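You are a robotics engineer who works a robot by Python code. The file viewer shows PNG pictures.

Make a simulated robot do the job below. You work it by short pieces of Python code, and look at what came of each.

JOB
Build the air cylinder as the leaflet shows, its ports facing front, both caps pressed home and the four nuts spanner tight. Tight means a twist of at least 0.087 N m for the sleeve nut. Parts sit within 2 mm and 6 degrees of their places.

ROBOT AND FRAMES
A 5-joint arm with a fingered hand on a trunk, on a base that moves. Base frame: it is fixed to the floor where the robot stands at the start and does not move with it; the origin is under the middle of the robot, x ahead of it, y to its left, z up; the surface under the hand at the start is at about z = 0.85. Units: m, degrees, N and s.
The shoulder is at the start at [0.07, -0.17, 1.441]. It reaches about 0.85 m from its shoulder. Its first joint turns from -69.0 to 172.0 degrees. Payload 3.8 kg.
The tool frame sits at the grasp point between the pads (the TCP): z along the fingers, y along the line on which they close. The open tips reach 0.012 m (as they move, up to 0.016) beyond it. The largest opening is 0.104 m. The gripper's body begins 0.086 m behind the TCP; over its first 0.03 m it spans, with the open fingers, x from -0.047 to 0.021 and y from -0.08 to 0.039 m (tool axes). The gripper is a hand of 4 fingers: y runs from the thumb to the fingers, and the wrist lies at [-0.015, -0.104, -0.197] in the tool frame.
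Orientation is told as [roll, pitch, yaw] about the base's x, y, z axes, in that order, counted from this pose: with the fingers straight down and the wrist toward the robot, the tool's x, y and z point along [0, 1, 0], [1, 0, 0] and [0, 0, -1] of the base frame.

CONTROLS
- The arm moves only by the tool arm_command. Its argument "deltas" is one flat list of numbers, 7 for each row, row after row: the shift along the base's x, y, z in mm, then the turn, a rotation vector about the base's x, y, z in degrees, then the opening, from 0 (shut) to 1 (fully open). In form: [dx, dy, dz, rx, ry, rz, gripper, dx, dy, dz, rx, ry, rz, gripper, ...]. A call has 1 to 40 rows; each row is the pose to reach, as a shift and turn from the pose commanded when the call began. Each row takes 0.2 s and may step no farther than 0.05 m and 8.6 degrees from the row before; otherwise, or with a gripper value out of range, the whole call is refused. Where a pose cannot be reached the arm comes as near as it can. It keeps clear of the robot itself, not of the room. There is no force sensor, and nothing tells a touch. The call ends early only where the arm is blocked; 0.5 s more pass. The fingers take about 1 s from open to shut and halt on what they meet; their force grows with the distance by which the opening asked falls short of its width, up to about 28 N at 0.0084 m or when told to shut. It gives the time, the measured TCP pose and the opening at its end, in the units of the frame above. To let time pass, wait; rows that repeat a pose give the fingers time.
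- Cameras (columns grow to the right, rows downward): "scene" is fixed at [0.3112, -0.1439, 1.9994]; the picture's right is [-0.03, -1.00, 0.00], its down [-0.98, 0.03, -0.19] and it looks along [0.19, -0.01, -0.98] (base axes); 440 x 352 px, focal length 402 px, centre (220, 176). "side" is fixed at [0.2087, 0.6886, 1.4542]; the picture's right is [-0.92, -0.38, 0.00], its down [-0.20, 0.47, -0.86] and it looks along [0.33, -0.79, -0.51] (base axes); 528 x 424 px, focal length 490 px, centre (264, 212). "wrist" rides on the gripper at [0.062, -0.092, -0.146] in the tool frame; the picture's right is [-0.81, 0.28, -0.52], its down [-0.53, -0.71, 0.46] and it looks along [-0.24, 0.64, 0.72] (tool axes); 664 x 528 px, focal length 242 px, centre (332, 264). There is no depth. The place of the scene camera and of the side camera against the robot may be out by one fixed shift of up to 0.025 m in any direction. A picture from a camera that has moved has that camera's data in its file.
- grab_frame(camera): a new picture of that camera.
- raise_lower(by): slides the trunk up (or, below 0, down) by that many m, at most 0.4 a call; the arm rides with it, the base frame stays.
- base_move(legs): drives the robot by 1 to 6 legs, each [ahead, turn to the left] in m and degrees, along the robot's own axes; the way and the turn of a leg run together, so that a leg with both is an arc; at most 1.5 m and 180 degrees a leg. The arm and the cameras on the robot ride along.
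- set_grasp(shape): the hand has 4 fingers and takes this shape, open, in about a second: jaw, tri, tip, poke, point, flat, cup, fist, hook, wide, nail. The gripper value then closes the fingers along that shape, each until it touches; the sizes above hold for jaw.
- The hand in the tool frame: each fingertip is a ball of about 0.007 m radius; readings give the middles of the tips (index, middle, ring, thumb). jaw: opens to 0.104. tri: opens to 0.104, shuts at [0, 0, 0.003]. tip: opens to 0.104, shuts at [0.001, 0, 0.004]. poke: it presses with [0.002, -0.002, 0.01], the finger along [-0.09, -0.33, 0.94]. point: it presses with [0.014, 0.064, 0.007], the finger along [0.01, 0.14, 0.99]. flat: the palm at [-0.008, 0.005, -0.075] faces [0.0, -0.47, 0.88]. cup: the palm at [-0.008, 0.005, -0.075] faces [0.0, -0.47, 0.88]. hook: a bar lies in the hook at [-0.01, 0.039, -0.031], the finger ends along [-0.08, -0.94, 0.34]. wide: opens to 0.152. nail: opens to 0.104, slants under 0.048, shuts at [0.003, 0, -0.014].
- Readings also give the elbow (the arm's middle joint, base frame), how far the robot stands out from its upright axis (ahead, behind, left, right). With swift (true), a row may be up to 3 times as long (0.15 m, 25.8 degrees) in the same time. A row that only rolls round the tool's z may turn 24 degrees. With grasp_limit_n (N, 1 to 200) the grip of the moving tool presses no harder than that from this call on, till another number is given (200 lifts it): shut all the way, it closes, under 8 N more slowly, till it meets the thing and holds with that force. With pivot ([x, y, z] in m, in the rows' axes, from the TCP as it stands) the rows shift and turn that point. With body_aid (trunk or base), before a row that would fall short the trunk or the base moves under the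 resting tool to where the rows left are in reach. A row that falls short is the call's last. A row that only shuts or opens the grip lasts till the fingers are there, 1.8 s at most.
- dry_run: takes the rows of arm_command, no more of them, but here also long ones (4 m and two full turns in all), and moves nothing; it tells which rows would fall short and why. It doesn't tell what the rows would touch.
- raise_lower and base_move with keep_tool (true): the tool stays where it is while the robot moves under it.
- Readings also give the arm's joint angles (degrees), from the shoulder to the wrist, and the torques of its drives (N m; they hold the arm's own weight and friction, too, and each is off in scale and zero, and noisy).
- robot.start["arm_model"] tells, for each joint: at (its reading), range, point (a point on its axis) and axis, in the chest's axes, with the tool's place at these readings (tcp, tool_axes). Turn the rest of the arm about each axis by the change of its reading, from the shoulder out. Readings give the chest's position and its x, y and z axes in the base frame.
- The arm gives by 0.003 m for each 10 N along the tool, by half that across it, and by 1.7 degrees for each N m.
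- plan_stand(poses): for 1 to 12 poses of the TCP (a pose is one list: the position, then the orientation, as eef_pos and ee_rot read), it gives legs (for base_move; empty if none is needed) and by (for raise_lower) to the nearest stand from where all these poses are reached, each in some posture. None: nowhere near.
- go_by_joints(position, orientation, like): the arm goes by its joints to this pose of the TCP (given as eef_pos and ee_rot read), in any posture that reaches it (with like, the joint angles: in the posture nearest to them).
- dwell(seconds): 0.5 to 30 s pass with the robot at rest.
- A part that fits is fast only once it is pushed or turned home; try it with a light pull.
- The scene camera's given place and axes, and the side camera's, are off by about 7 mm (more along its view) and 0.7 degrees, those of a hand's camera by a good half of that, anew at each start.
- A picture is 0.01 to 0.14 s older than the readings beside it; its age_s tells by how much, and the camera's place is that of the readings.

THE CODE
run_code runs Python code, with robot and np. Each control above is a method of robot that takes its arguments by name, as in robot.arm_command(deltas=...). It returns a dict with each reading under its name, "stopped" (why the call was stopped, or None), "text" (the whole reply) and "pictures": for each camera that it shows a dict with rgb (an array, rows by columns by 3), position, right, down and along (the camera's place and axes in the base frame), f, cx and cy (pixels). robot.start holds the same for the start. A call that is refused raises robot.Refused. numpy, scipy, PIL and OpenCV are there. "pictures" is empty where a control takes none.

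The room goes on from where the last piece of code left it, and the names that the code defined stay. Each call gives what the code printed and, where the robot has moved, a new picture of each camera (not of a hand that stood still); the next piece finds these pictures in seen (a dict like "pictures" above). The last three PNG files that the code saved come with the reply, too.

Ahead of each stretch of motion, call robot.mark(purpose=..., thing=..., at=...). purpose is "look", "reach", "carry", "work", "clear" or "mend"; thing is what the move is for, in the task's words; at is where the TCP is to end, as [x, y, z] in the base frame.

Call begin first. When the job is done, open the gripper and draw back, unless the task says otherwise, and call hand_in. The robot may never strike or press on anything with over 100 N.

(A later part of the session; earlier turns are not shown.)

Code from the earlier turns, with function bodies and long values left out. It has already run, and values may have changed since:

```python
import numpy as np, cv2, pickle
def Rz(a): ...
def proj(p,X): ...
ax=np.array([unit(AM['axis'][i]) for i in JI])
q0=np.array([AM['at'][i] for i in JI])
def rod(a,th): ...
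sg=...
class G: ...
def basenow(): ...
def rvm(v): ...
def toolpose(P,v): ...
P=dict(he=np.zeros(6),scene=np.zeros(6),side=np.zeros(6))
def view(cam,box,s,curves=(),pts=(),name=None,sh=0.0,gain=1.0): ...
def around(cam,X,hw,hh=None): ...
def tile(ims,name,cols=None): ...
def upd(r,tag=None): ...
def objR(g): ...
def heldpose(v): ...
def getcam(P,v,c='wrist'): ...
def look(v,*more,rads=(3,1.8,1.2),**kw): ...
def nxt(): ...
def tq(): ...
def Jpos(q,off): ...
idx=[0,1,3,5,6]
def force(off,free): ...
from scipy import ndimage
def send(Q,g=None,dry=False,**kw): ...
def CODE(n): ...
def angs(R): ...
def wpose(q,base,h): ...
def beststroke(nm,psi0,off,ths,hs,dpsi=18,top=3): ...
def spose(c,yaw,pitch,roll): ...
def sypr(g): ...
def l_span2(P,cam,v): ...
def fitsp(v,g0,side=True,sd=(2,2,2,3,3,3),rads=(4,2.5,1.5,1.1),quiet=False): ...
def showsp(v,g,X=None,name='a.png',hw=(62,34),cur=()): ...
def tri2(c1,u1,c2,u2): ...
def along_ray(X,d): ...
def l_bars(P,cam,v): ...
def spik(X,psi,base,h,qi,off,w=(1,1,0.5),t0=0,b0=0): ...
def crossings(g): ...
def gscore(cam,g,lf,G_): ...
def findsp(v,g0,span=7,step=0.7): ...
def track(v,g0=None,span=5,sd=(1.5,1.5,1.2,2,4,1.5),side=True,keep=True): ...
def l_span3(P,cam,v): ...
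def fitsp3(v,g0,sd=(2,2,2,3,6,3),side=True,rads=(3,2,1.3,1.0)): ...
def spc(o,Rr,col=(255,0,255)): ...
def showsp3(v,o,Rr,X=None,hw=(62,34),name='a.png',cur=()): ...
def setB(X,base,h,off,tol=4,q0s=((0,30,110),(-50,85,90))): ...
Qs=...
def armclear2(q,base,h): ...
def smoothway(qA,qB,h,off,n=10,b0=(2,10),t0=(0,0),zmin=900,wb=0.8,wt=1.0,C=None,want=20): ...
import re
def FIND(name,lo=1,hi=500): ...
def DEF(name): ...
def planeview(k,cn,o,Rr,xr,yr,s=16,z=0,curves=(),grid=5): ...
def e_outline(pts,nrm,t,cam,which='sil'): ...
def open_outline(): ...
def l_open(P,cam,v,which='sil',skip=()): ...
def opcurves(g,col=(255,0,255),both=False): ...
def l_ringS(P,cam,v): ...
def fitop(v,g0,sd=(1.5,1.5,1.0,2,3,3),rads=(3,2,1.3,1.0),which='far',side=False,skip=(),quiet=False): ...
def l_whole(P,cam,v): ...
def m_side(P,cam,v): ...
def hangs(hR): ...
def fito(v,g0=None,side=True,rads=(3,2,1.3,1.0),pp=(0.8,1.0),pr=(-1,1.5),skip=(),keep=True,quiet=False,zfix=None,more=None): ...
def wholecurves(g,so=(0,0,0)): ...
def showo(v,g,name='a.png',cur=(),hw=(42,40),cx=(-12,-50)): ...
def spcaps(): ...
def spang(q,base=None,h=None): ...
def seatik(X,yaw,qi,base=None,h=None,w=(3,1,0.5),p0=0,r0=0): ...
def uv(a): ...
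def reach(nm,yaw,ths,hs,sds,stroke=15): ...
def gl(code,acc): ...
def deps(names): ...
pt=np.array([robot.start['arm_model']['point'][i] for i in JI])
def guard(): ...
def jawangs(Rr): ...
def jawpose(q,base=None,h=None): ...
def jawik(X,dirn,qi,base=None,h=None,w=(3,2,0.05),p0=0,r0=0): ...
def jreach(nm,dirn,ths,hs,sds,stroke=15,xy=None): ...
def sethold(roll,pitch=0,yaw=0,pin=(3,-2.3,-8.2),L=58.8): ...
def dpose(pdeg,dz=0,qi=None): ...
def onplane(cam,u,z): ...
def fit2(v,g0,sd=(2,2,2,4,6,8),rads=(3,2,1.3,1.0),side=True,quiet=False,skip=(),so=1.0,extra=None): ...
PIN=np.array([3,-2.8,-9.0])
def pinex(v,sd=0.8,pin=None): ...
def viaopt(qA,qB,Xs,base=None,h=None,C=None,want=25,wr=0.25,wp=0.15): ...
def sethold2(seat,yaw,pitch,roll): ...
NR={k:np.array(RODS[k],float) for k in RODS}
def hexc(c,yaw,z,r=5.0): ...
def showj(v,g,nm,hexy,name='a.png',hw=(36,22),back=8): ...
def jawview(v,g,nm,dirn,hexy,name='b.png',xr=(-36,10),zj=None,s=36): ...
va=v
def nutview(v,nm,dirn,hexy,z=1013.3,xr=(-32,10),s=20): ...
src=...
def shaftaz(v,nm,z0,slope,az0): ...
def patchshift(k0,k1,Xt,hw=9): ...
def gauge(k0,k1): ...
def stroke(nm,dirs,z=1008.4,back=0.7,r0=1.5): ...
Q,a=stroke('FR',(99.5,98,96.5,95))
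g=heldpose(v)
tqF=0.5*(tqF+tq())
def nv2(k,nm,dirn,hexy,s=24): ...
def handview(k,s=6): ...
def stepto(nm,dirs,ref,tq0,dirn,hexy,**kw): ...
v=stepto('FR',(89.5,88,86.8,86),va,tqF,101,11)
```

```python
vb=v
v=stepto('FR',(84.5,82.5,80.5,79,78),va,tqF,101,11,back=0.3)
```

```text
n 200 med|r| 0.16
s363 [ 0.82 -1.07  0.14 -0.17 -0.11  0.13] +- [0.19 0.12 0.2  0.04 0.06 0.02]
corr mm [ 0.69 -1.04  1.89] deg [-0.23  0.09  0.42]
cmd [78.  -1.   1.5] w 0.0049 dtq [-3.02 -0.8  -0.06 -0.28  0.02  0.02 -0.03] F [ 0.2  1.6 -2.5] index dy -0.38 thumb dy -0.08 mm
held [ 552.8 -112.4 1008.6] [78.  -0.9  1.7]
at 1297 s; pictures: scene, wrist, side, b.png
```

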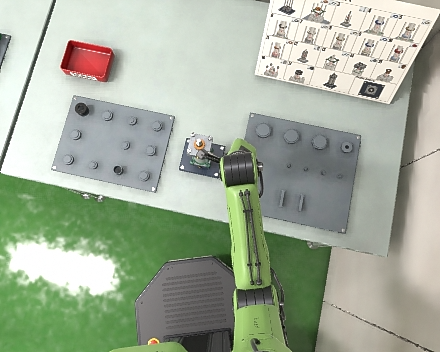

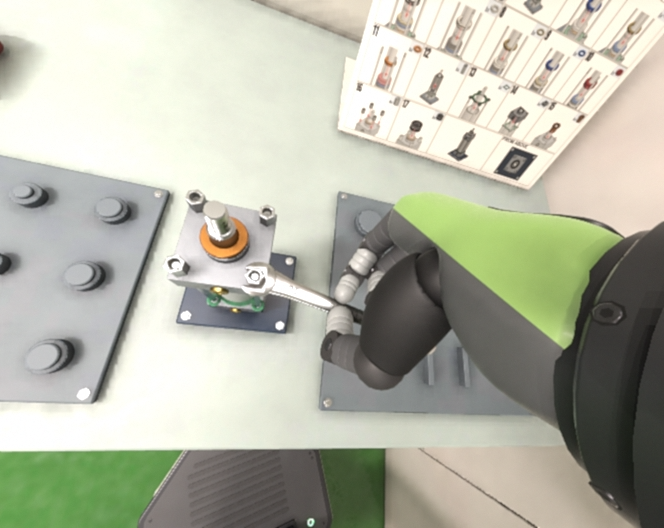

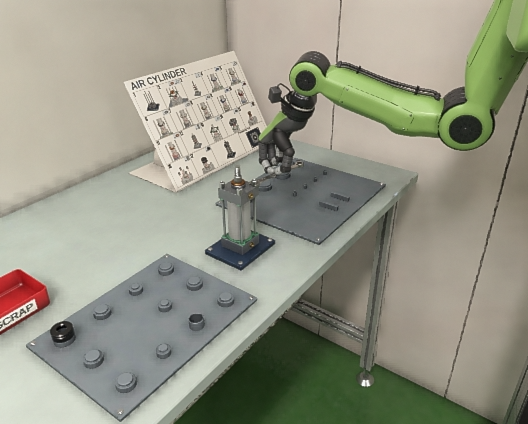

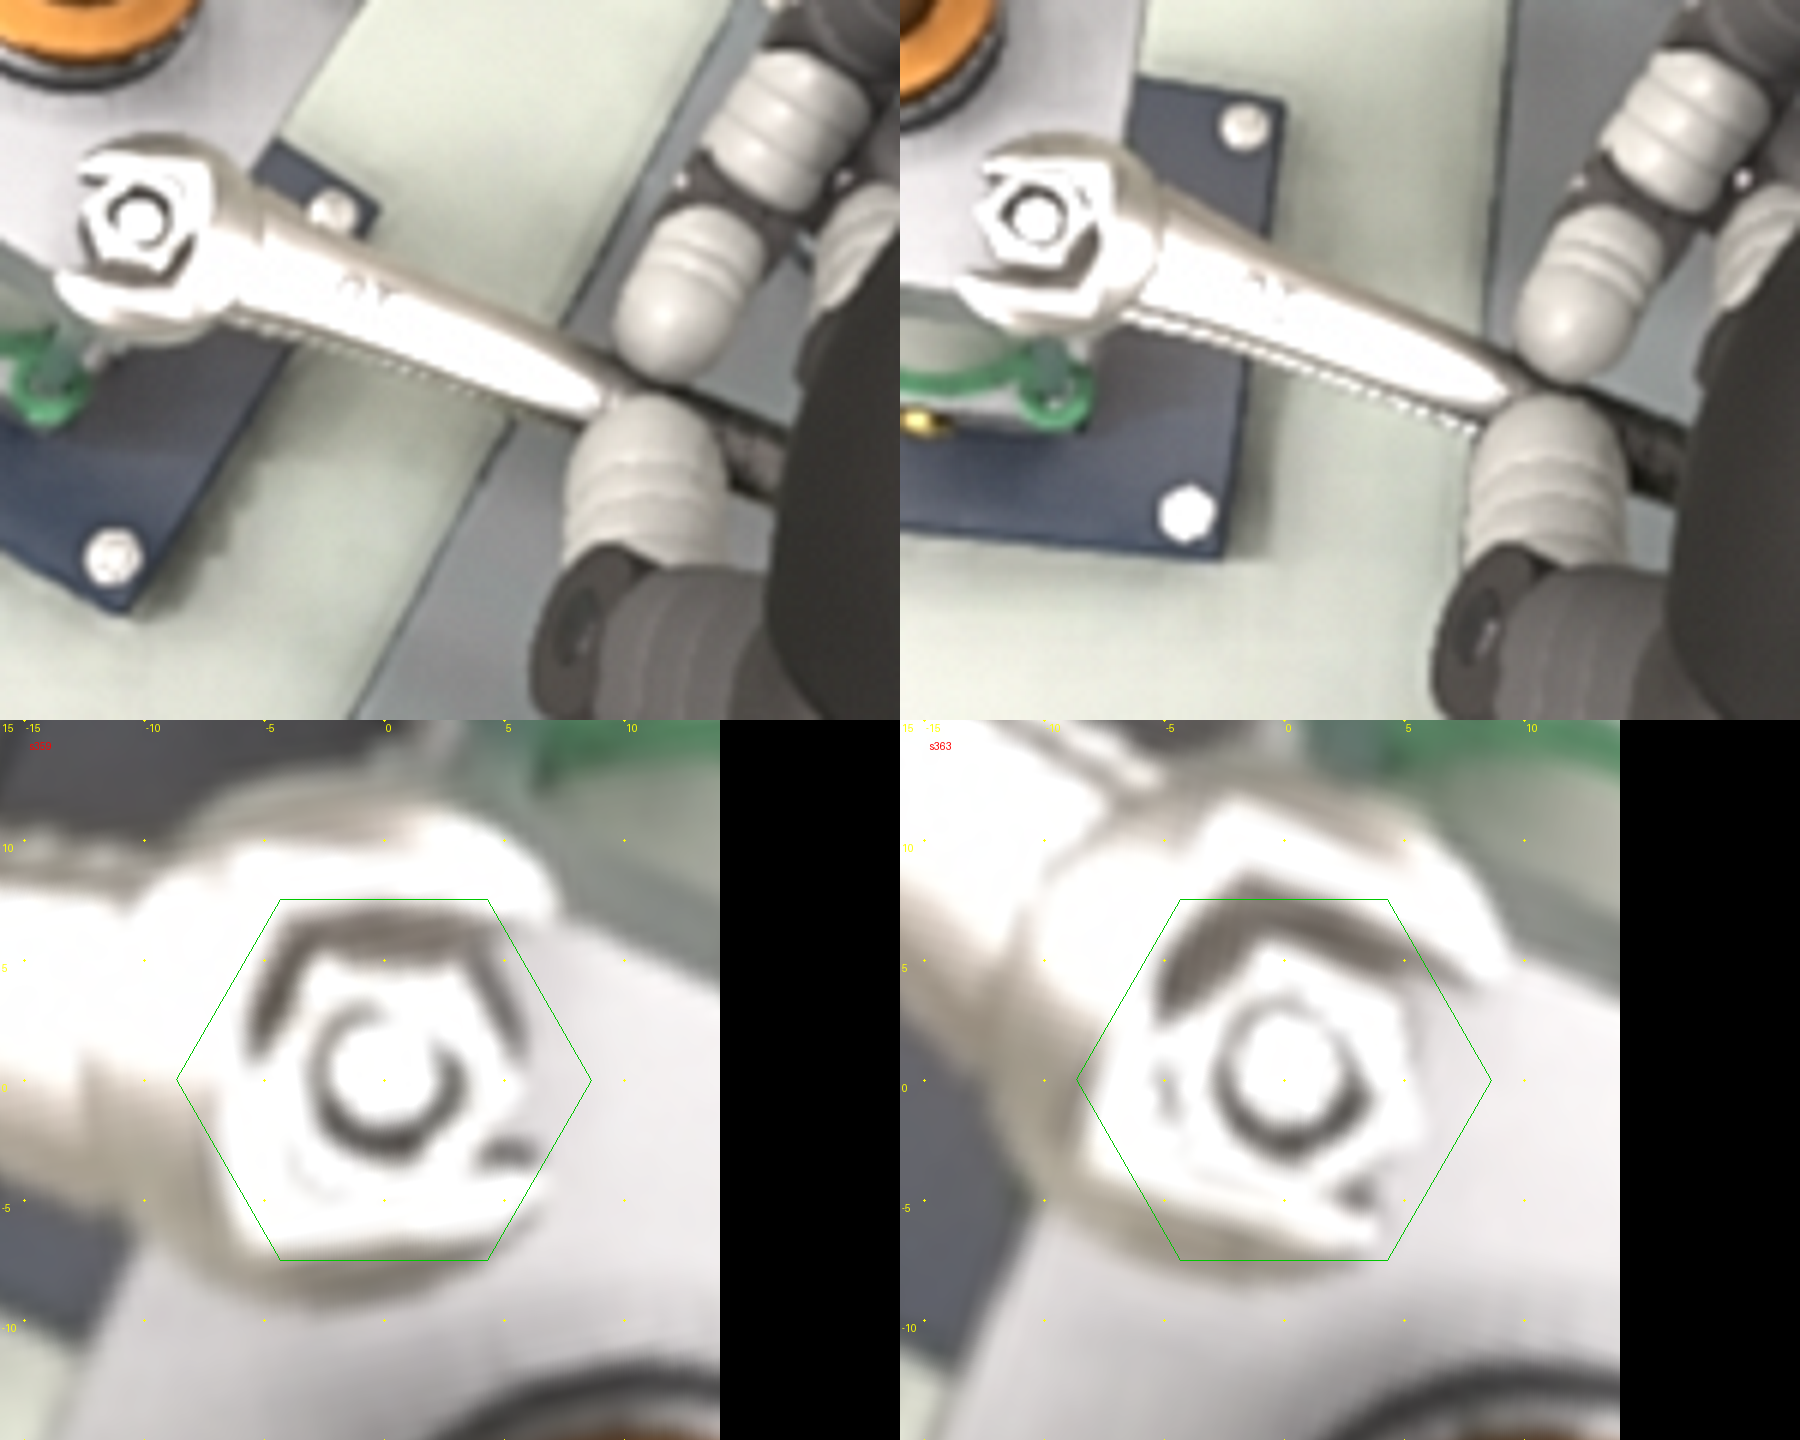

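```python
src='''
def linkframes(q):
    R=np.eye(3);t=np.zeros(3);F=[]
    for i in range(5):
        pj,aj=R@pt[i]+t,R@ax[i]; Ri=rod(ax[i],np.radians(q[i]-q0[i])); t=t+R@(pt[i]-Ri@pt[i]); R=R@Ri; F.append((pj,aj,R.copy(),t.copy()))
    return F
def greg(q,j):
    F=linkframes(q); pj,aj=F[j][:2]; w=np.cross([0,0,1.],aj); r=[]
    for k in range(j,5): R,t=F[k][2:]; r+=list(w@R)+[w@(t-pj)]
    return np.array(r+[1.0])
'''
open('lib72.py','w').write(src); exec(src)
Lg=G.log; Qs=np.array([r['q'] for r in Lg]); Ts=np.array([np.array(r['tq'])[idx] for r in Lg]); print(Qs.shape,idx)
sg=np.zeros_like(Qs)
for i in range(1,len(Qs)):
    d=Qs[i]-Qs[i-1]; sg[i]=np.where(np.abs(d)>0.08,np.sign(d),sg[i-1])
GM={}
for j in range(5):
    A=np.array([np.r_[greg(q,j),s] for q,s in zip(Qs,sg[:,j])]); w=np.ones(len(A))
    for it in range(15):
        x=np.linalg.lstsq(A*w[:,None],Ts[:,j]*w,rcond=1e-7)[0]; r=Ts[:,j]-A@x; s=1.48*np.median(np.abs(r)); w=1/np.sqrt(1+(r/s/1.5)**2)
    GM[j]=x; print(j,'sd %.3f friction %.3f'%(s,x[-1]),r[-14:].round(2))
r1=robot.grab_frame(camera='wrist'); print(r1.keys(),r1.get('joint torques'),G.r['joint torques'])
```

```text
Traceback (most recent call last):
  File "code621", line 13, in <module>
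    Lg=G.log; Qs=np.array([r['q'] for r in Lg]); Ts=np.array([np.array(r['tq'])[idx] for r in Lg]); print(Qs.shape,idx)
                                                              ~~~~~~~~~~~~~~~~~^^^^^
IndexError: index 5 is out of bounds for axis 0 with size 5
at 1297 s; pictures: none, as the robot has not moved
```

```python
Lg=G.log; Qs=np.array([r['q'] for r in Lg]); Ts=np.array([np.array(r['tq']) for r in Lg]); print(Qs.shape,Ts.shape,idx)
sg=np.zeros_like(Qs)
for i in range(1,len(Qs)):
    d=Qs[i]-Qs[i-1]; sg[i]=np.where(np.abs(d)>0.08,np.sign(d),sg[i-1])
GM={}
for j in range(5):
    A=np.array([np.r_[greg(q,j),s] for q,s in zip(Qs,sg[:,j])]); w=np.ones(len(A))
    for it in range(15):
        x=np.linalg.lstsq(A*w[:,None],Ts[:,j]*w,rcond=1e-7)[0]; r=Ts[:,j]-A@x; s=1.48*np.median(np.abs(r)); w=1/np.sqrt(1+(r/s/1.5)**2)
    GM[j]=x; print(j,'sd %.3f friction %.3f'%(s,x[-1]),r[-14:].round(2))
r1=robot.grab_frame(camera='wrist'); print(list(r1.keys()),r1.get('joint torques'),G.r['joint torques'])
```

```text
(541, 5) (541, 5) [0, 1, 3, 5, 6]
0 sd 0.752 friction 0.003 [ 0.03 -0.35  0.49  0.17  0.22  0.4  -0.14  0.67  0.3   1.04  0.79  0.88 -0.25 -0.33]
1 sd 0.540 friction 0.052 [-1.14  0.2  -0.07  0.03  0.04  0.76 -0.19 -0.31 -0.44 -1.26  0.23  0.55  0.58 -1.23]
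2 sd 0.438 friction 0.017 [-0.62  0.24  0.32  0.22  0.36  0.09  0.61  0.69  0.41  0.58  0.34 -0.35 -0.16  0.2 ]
3 sd 0.086 friction -0.005 [-0.02 -0.07 -0.   -0.02 -0.06 -0.    0.1   0.14  0.08 -0.02 -0.11 -0.04 -0.16 -0.04]
4 sd 0.055 friction -0.005 [-0.07  0.08  0.03  0.01 -0.04 -0.04  0.06  0.08  0.04  0.11  0.06 -0.07 -0.02  0.07]
['stopped', 'text', 'taken', 'pictures'] None [12.01, -0.19, 1.29, 8.18, 0.08, 0.29, 0.04]
at 1297 s; pictures: none, as the robot has not moved
```

```python
src='''
GSD=np.array([0.7,0.55,0.42,0.075,0.055])
def tqres(): return np.array([tq()[idx][j]-np.r_[greg(G.q,j),0]@GM[j] for j in range(5)])
def twist(nm,res=None):
    """twist on the nut (N m, clockwise +) from the joint torques, taking the force to be square to the handle"""
    res=tqres() if res is None else res; p,R=wpose(G.q,basenow(),G.h); r=(p+R@PIN)[:2]-NR[nm]; t=np.array([r[1],-r[0],0])/np.linalg.norm(r)
    a=(Jpos(G.q,PIN*1e-3)@t)/GSD; f=a@(res/GSD)/(a@a); L=np.linalg.norm(r)*1e-3; return round(f*L,3),round(L/np.sqrt(a@a),3)
'''
open('lib73.py','w').write(src); exec(src); DEF('Jpos'); print(twist('FR'))
def stepto(nm,dirs,ref,tq0,dirn,hexy,**kw):
    Q,a=stroke(nm,dirs,**kw); send(Q,0); v=look(nxt())
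    print('cmd',a.round(1),'q',G.q.round(),'w',G.w,'res',tqres().round(2),'twist',twist(nm),gauge(ref,v)); g=heldpose(v); print('held',g[:3].round(1),jawangs(objR(g)).round(1))
    c=getcam(P,v,'side'); tile([handview(ref),handview(v),nv2(v,nm,dirn,hexy),view(c,around(c,np.r_[NR[nm]-20*uv(a[0]-15),1010]*1e-3,30),12,sh=0.5,gain=1.2)],'b.png',cols=2); return v
v=stepto('FR',(76.5,74,71.5,69.5,68),va,tqF,101,11,back=0.3,z=1009.4)
```

```text
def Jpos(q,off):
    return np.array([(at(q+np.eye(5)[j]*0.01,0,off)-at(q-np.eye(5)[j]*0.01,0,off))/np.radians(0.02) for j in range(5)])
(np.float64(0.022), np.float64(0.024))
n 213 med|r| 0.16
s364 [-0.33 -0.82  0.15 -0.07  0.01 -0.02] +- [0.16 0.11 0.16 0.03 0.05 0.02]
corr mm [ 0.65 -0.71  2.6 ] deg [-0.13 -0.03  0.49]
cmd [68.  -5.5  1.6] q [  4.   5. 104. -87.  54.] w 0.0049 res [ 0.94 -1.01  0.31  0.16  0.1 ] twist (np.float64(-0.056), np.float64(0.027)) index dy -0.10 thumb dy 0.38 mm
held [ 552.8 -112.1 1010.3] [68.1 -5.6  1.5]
at 1298 s; pictures: scene, wrist, side, b.png
```

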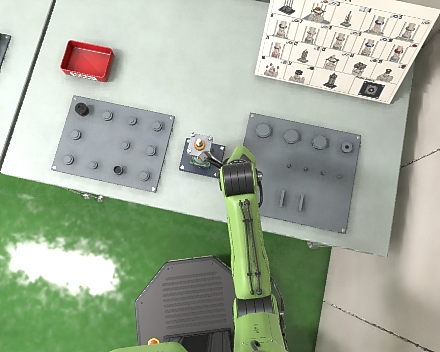

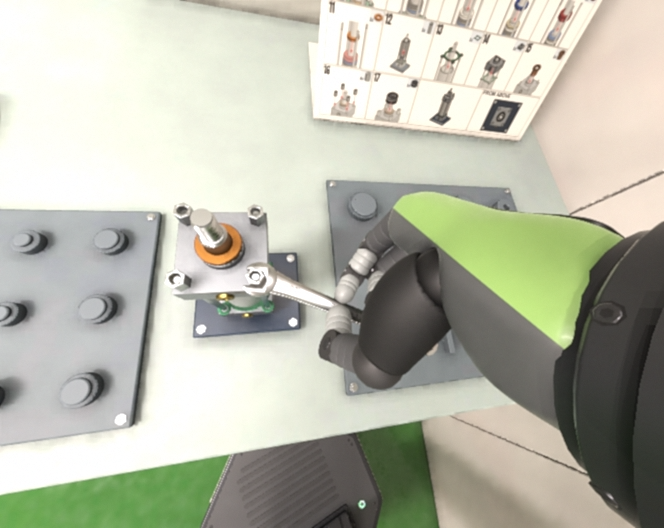

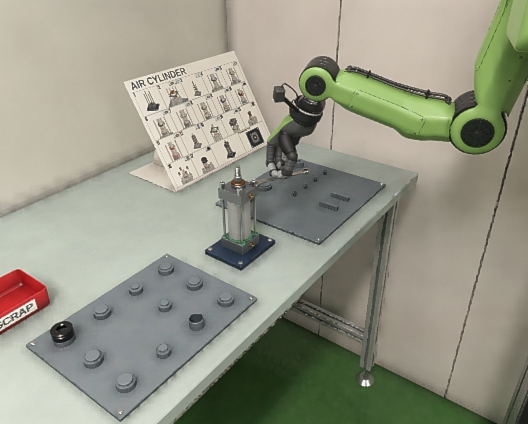

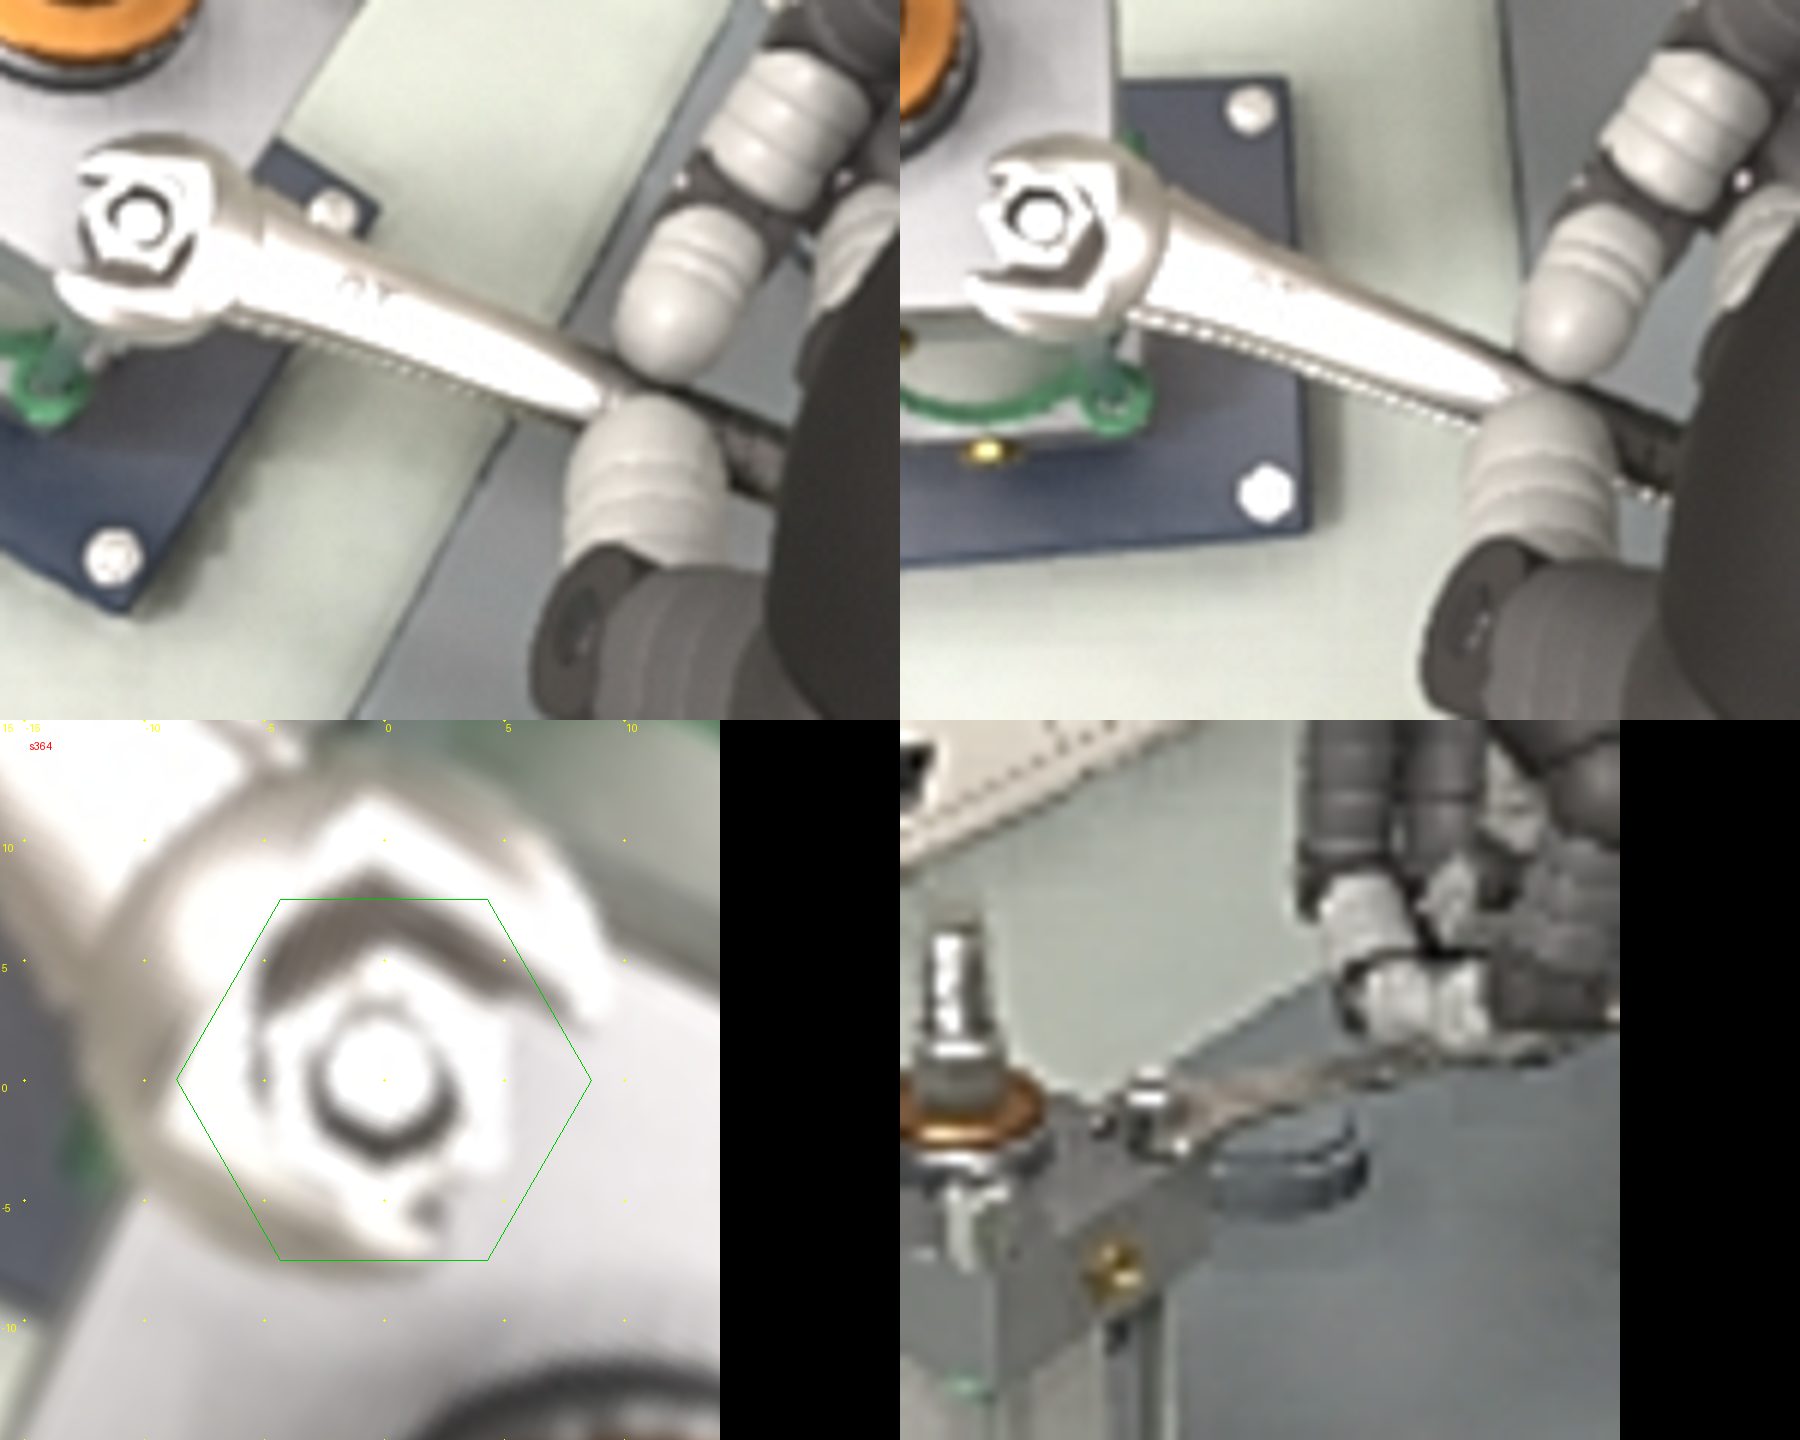

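```python
src='''
def twist(nm,res=None):
    """twist on the nut (N m, clockwise +), its error, and the push toward the nut (N)"""
    res=tqres() if res is None else res; p,R=wpose(G.q,basenow(),G.h); r=(p+R@PIN)[:2]-NR[nm]; L=np.linalg.norm(r); B=np.array([[r[1],-r[0],0],[-r[0],-r[1],0],[0,0,L]]).T/L
    A=np.r_[(Jpos(G.q,PIN*1e-3)@B)/GSD[:,None],np.diag([0.02,1/2.0,1/0.6])]; f=np.linalg.lstsq(A,np.r_[res/GSD,0,0,0],rcond=None)[0]; sd=np.sqrt(np.linalg.inv(A.T@A)[0,0])
    return 'twist %.3f +- %.3f push %.1f'%(f[0]*L*1e-3,sd*L*1e-3,f[1])
'''
open('lib73.py','a').write(src); exec(src); print(twist('FR'))
vc=v
v=stepto('FR',(66.5,64,61.5,59.5,58),va,tqF,101,11,back=1.0,z=1009.4)
```

```text
twist 0.033 +- 0.045 push 1.8
n 222 med|r| 0.14
s365 [ 0.54 -0.38  0.28 -0.15 -0.15 -0.09] +- [0.16 0.09 0.14 0.02 0.05 0.02]
corr mm [ 0.17 -0.98  1.75] deg [-0.37 -0.06  0.35]
cmd [ 58.  -11.4   1.6] q [ -0.   4. 106. -83.  65.] w 0.0043 res [-0.33 -0.07  0.57 -0.01  0.01] twist twist 0.014 +- 0.053 push 0.0 index dy -0.58 thumb dy 0.82 mm
held [ 552.1 -113.2 1008.4] [ 57.9 -11.2   1.5]
at 1300 s; pictures: scene, wrist, side, b.png
```

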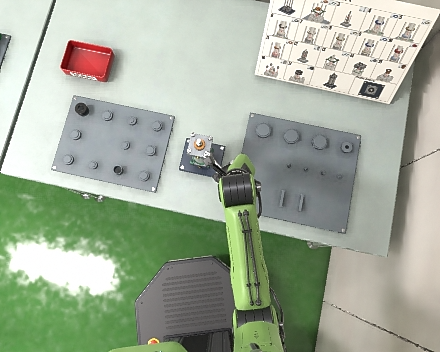

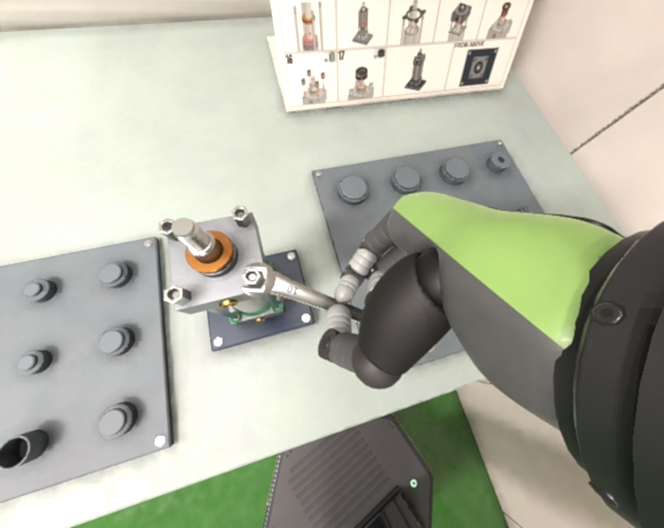

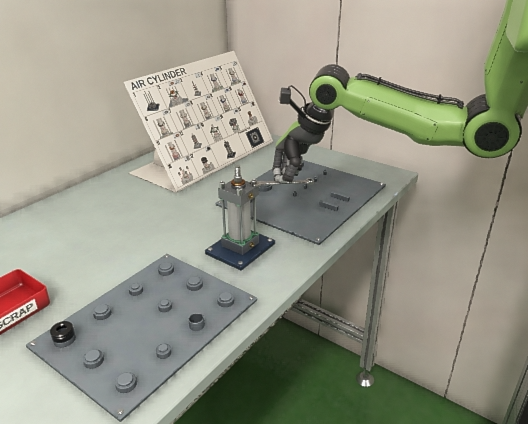

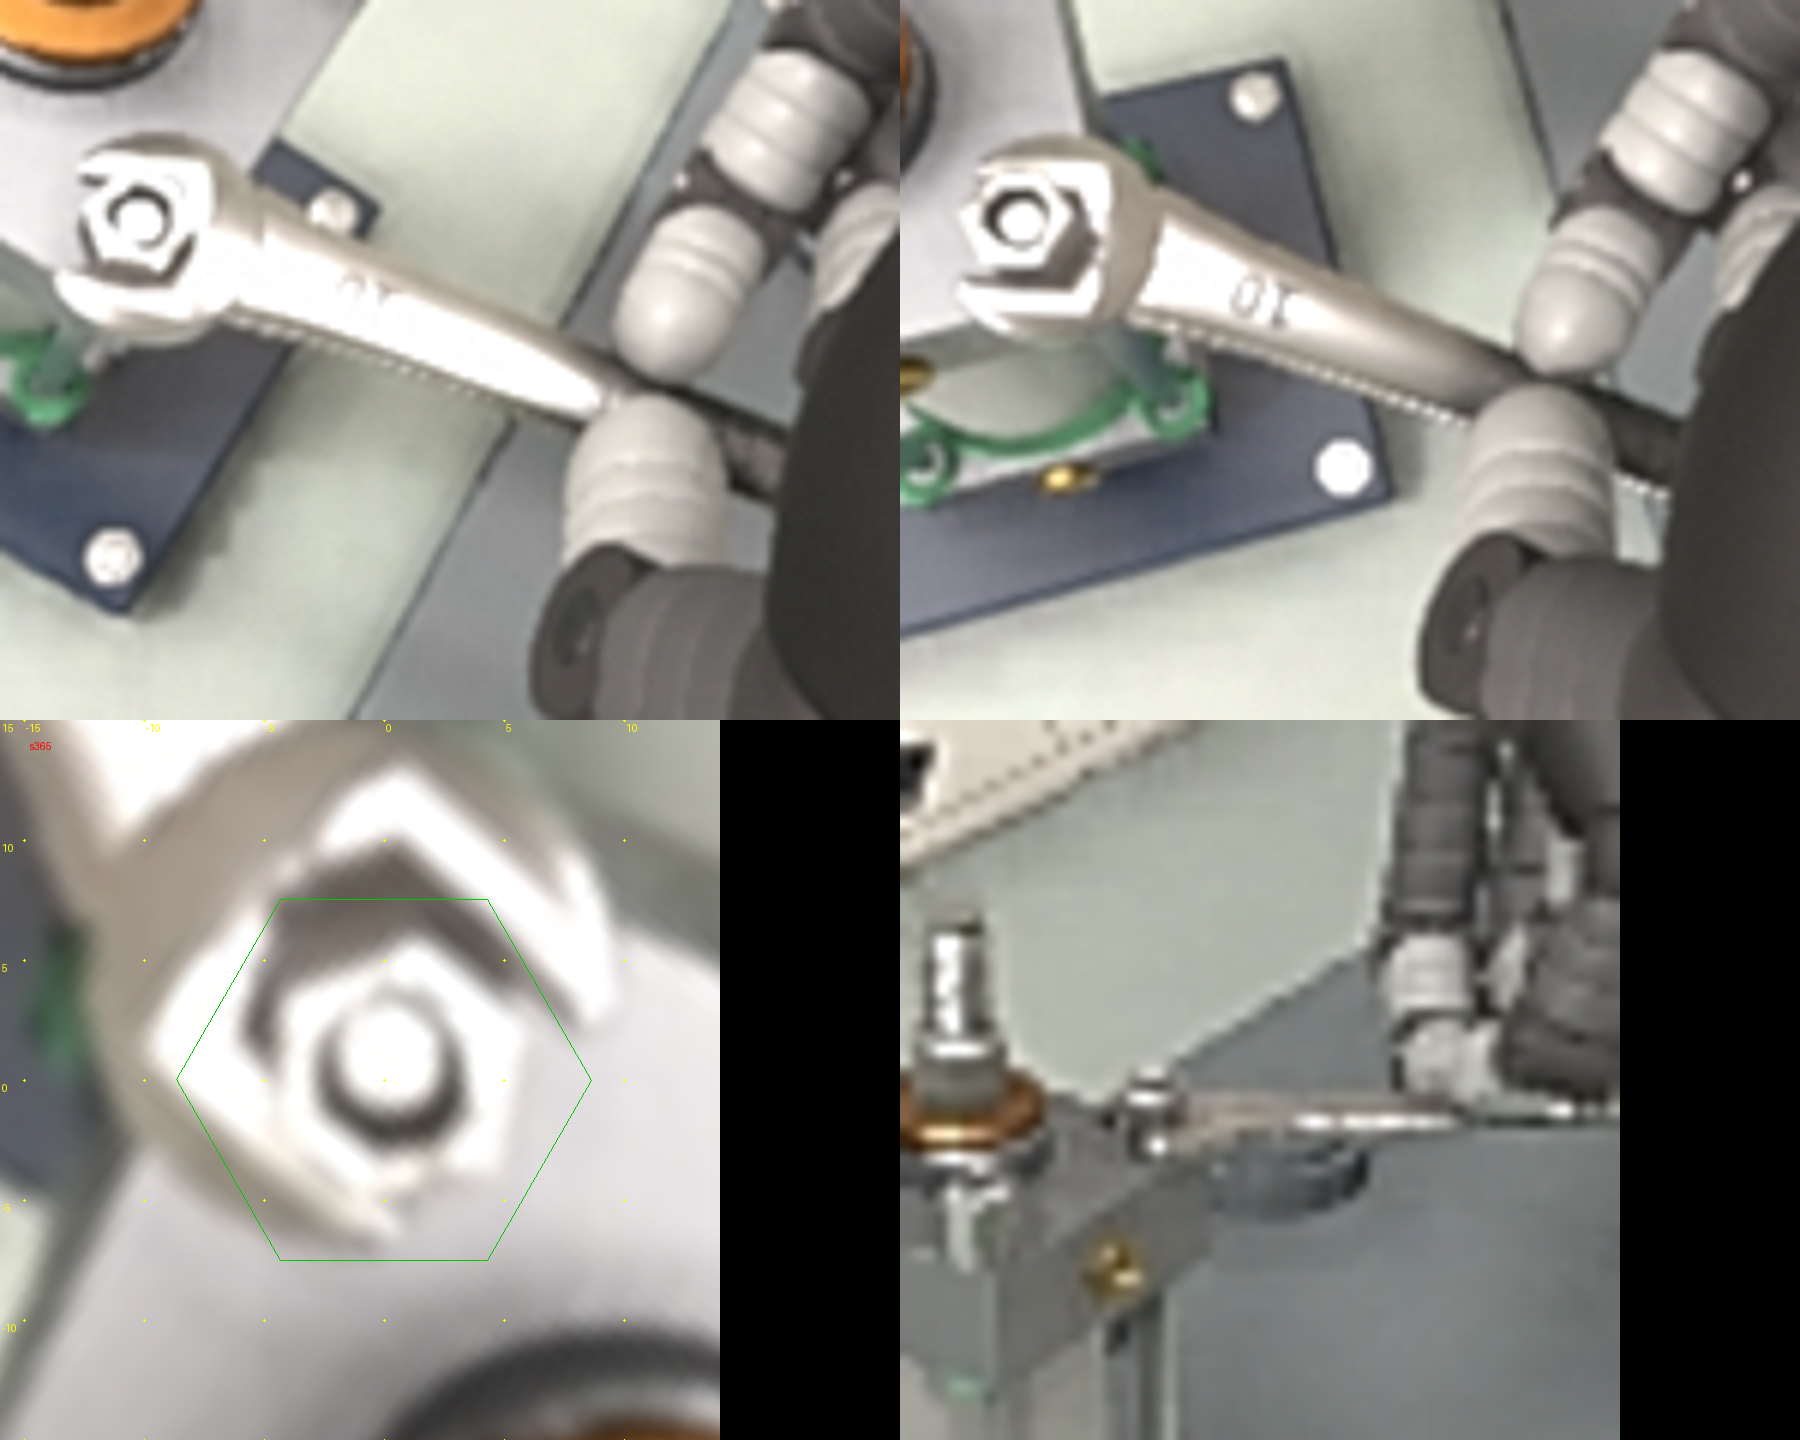

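```python
def avgres(n=6):
    L=[]
    for i in range(n): upd(robot.dwell(seconds=0.5)); L.append(tqres())
    return np.array(L)
L=avgres(6); print(L.round(2)); print(L.mean(0).round(2),L.std(0,ddof=1).round(2),twist('FR',L.mean(0))); print(np.array(G.r['fingertips'])[[0,3]]*1e3,G.w)
v=look(nxt()); print(gauge(va,v))
ims=[view(getcam(P,k),[305,270,375,340],8,sh=0.4) for k in ('s354',va,'s363','s364','s365',v)]
tile(ims,'b.png',cols=3)
```

```text
[[ 0.84  0.34  0.09 -0.06  0.01]
 [ 0.66  0.17  0.29  0.05  0.04]
 [ 0.03  0.16  0.02  0.03  0.07]
 [ 0.41  0.03  0.29  0.06  0.02]
 [ 0.49  0.14  0.17  0.02  0.03]
 [ 0.56  0.    0.05  0.02  0.04]]
[0.5  0.14 0.16 0.02 0.04] [0.27 0.12 0.12 0.04 0.02] twist -0.021 +- 0.053 push -0.1
[[  4.1   7.2 -14.1]
 [  2.3 -11.8 -14.4]] 0.004
n 222 med|r| 0.13
s366 [-0.13 -0.54 -0.11 -0.2  -0.07 -0.01] +- [0.16 0.09 0.14 0.02 0.05 0.02]
corr mm [-0.43 -1.27  1.71] deg [-0.34 -0.09  0.32]
index dy -0.78 thumb dy 0.83 mm
at 1303 s; pictures: scene, wrist, side, b.png
```

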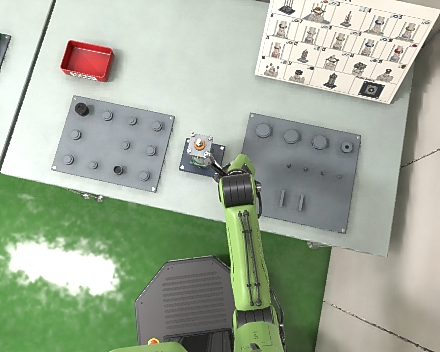

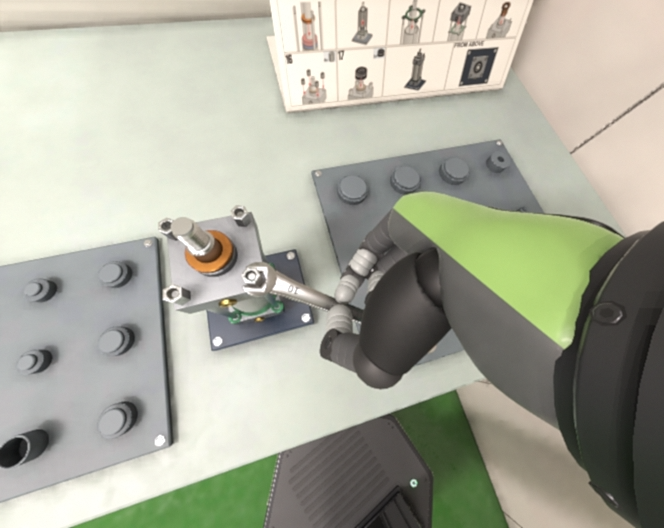

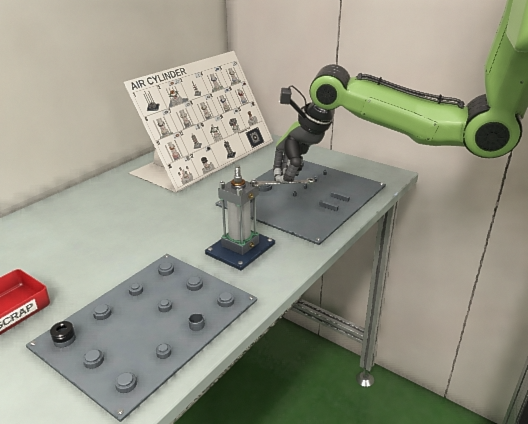

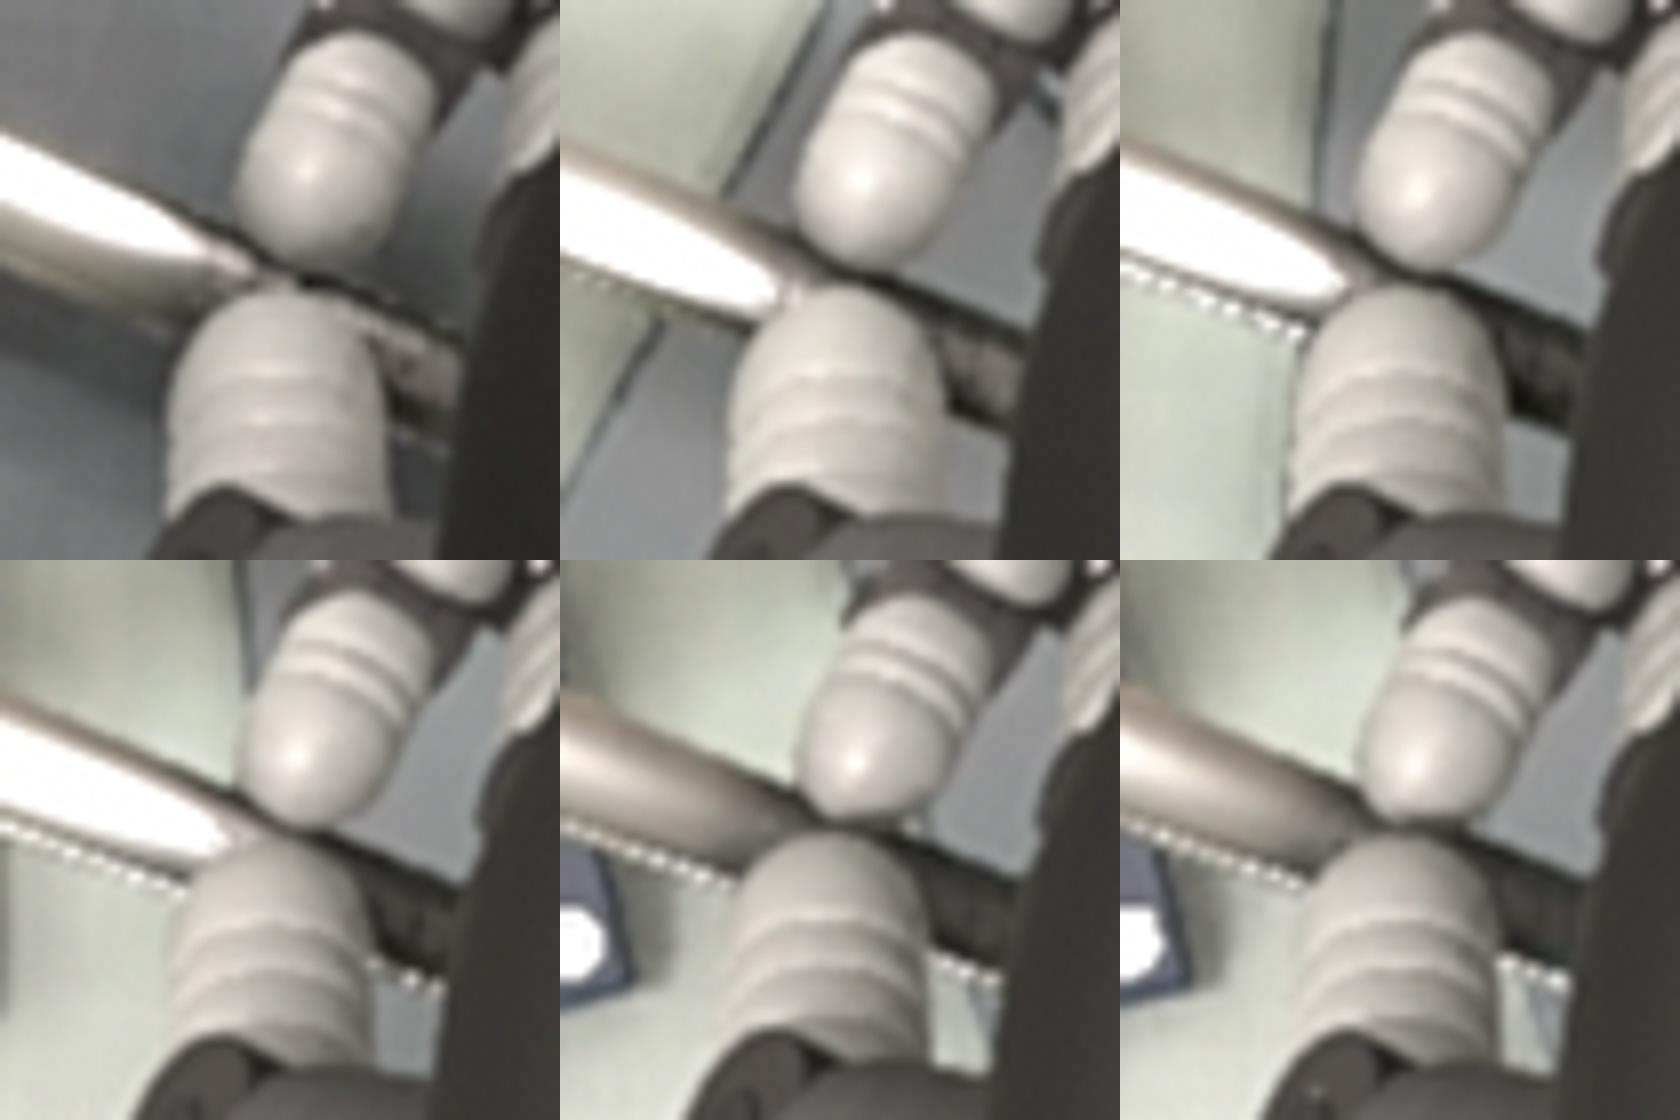

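```python
for nme in ['cycles','onnut','seated','hexyaw']:
    try: DEF(nme)
    except Exception as e: print(nme,'ERR',repr(e))
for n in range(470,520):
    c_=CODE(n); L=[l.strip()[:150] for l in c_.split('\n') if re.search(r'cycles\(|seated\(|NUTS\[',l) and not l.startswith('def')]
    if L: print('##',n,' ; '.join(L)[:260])
```

```text
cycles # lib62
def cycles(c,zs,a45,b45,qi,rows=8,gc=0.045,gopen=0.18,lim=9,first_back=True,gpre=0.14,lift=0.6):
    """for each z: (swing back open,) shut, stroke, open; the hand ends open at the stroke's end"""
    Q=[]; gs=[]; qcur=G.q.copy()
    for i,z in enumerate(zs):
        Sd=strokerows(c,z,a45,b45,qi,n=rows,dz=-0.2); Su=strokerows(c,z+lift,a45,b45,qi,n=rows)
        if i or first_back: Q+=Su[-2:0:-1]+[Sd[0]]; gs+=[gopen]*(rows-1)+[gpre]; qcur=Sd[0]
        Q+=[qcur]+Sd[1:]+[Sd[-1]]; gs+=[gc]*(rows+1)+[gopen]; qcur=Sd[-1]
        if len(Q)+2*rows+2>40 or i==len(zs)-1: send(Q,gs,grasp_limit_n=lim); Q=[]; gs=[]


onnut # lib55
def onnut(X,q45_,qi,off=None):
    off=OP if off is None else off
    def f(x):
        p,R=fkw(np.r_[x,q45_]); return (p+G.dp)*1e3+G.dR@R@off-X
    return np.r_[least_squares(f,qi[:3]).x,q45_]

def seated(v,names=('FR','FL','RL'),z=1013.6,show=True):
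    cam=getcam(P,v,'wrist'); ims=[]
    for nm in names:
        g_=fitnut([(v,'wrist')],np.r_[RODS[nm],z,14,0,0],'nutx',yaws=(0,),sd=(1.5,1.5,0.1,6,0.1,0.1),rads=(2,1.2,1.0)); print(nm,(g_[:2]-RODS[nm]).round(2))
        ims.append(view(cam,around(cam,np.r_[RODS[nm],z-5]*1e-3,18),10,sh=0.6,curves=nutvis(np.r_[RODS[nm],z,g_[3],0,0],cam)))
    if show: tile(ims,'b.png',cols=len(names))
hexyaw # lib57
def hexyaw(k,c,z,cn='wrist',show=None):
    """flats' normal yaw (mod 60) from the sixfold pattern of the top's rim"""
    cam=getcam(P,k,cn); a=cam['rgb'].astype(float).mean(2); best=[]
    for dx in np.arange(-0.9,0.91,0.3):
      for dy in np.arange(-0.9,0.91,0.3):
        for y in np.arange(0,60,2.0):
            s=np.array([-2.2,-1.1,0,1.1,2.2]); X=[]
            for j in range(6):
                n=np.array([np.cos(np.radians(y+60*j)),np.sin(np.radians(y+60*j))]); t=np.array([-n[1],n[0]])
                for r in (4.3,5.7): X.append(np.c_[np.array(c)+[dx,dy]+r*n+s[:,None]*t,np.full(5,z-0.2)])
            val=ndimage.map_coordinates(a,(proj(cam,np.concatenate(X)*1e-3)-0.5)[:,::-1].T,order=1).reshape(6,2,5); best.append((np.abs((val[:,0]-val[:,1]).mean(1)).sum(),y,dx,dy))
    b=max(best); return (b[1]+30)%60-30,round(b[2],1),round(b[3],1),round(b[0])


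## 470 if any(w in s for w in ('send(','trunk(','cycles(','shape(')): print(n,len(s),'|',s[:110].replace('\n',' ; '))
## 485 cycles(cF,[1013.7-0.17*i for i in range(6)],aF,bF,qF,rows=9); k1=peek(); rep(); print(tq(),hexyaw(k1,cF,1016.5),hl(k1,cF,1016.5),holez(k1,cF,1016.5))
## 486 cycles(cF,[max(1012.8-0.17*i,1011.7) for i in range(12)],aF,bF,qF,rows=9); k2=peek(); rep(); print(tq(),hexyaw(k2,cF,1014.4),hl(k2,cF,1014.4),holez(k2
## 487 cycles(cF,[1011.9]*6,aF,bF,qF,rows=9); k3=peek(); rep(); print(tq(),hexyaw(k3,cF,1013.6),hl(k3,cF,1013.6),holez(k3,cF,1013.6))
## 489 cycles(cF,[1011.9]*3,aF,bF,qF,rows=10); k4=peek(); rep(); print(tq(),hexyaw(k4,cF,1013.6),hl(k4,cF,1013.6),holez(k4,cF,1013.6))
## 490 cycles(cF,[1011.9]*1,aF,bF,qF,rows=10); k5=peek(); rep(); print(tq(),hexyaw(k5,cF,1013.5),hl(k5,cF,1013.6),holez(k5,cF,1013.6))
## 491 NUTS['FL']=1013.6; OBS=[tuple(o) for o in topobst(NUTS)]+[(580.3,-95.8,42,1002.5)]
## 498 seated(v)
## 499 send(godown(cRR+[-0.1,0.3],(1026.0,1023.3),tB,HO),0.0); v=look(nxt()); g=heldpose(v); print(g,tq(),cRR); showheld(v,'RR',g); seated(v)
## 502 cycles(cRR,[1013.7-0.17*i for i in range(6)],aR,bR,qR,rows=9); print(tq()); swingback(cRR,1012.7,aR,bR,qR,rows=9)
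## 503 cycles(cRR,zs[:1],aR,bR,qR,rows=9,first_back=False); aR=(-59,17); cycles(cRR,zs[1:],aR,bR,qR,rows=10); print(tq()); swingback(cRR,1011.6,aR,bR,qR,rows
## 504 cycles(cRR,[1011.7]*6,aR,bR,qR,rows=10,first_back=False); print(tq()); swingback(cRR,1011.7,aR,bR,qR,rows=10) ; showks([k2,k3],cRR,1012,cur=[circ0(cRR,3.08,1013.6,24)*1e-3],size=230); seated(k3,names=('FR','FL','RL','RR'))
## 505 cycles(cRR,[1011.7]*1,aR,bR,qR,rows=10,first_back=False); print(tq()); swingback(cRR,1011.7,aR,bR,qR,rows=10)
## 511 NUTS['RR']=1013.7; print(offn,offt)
at 1303 s; pictures: none, as the robot has not moved
```

```python
g0=heldpose(v); g=fit2(v,g0+[0,0,-2,0,0,0],sd=(1,1,2,3,4,4),rads=(2.5,1.5,1.0),so=0.3,skip=[('cheek',1),('cheek',-1),('throat',0)],extra=pinex(v,1.0))
print('held',g0[:3].round(1),sypr(g0).round(1),jawangs(objR(g0)).round(1),(g[:2]-NR['FR'])@Rz(58)[:2,:2])
P['so']=np.zeros(3); c=getcam(P,v,'side'); X=(g[:3]-objR(g)[:,0]*55)*1e-3
tile([view(c,around(c,X,44)[:1]+(around(c,X,44)[1]+22,around(c,X,44)[2],around(c,X,44)[3]-26),20,sh=0.5,gain=1.2,curves=cu) for cu in ((),wholecurves(g)+[(hexc(NR['FR'],-26,z)*1e-3,(0,200,0)) for z in (1013.2,1002)])],'a.png',cols=1)
c=getcam(P,v); view(c,[232,240,382,340],11,sh=0.4,curves=opcurves(g)).save('b.png')
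```

```text
n 134 med|r| 0.23
seat [ 551.42 -113.64 1006.93] ypr [42.3 -8.9  6.6] jaw [ 58.2 -10.3   4. ] +- [0.19 0.12 0.38 0.23 0.88 0.95] so [ 0.   0.1 -0.2]
  in hand [58.61 -6.94  2.75] ypr [-4.1 12.2 13.4] pinch [ 2.7 -1.5 -9.8]
held [ 551.6 -113.5 1008.4] [ 42.3 -10.5   4.4] [ 57.8 -11.3   1.4] [-2.1492  0.5628]
at 1303 s; pictures: a.png, b.png
```

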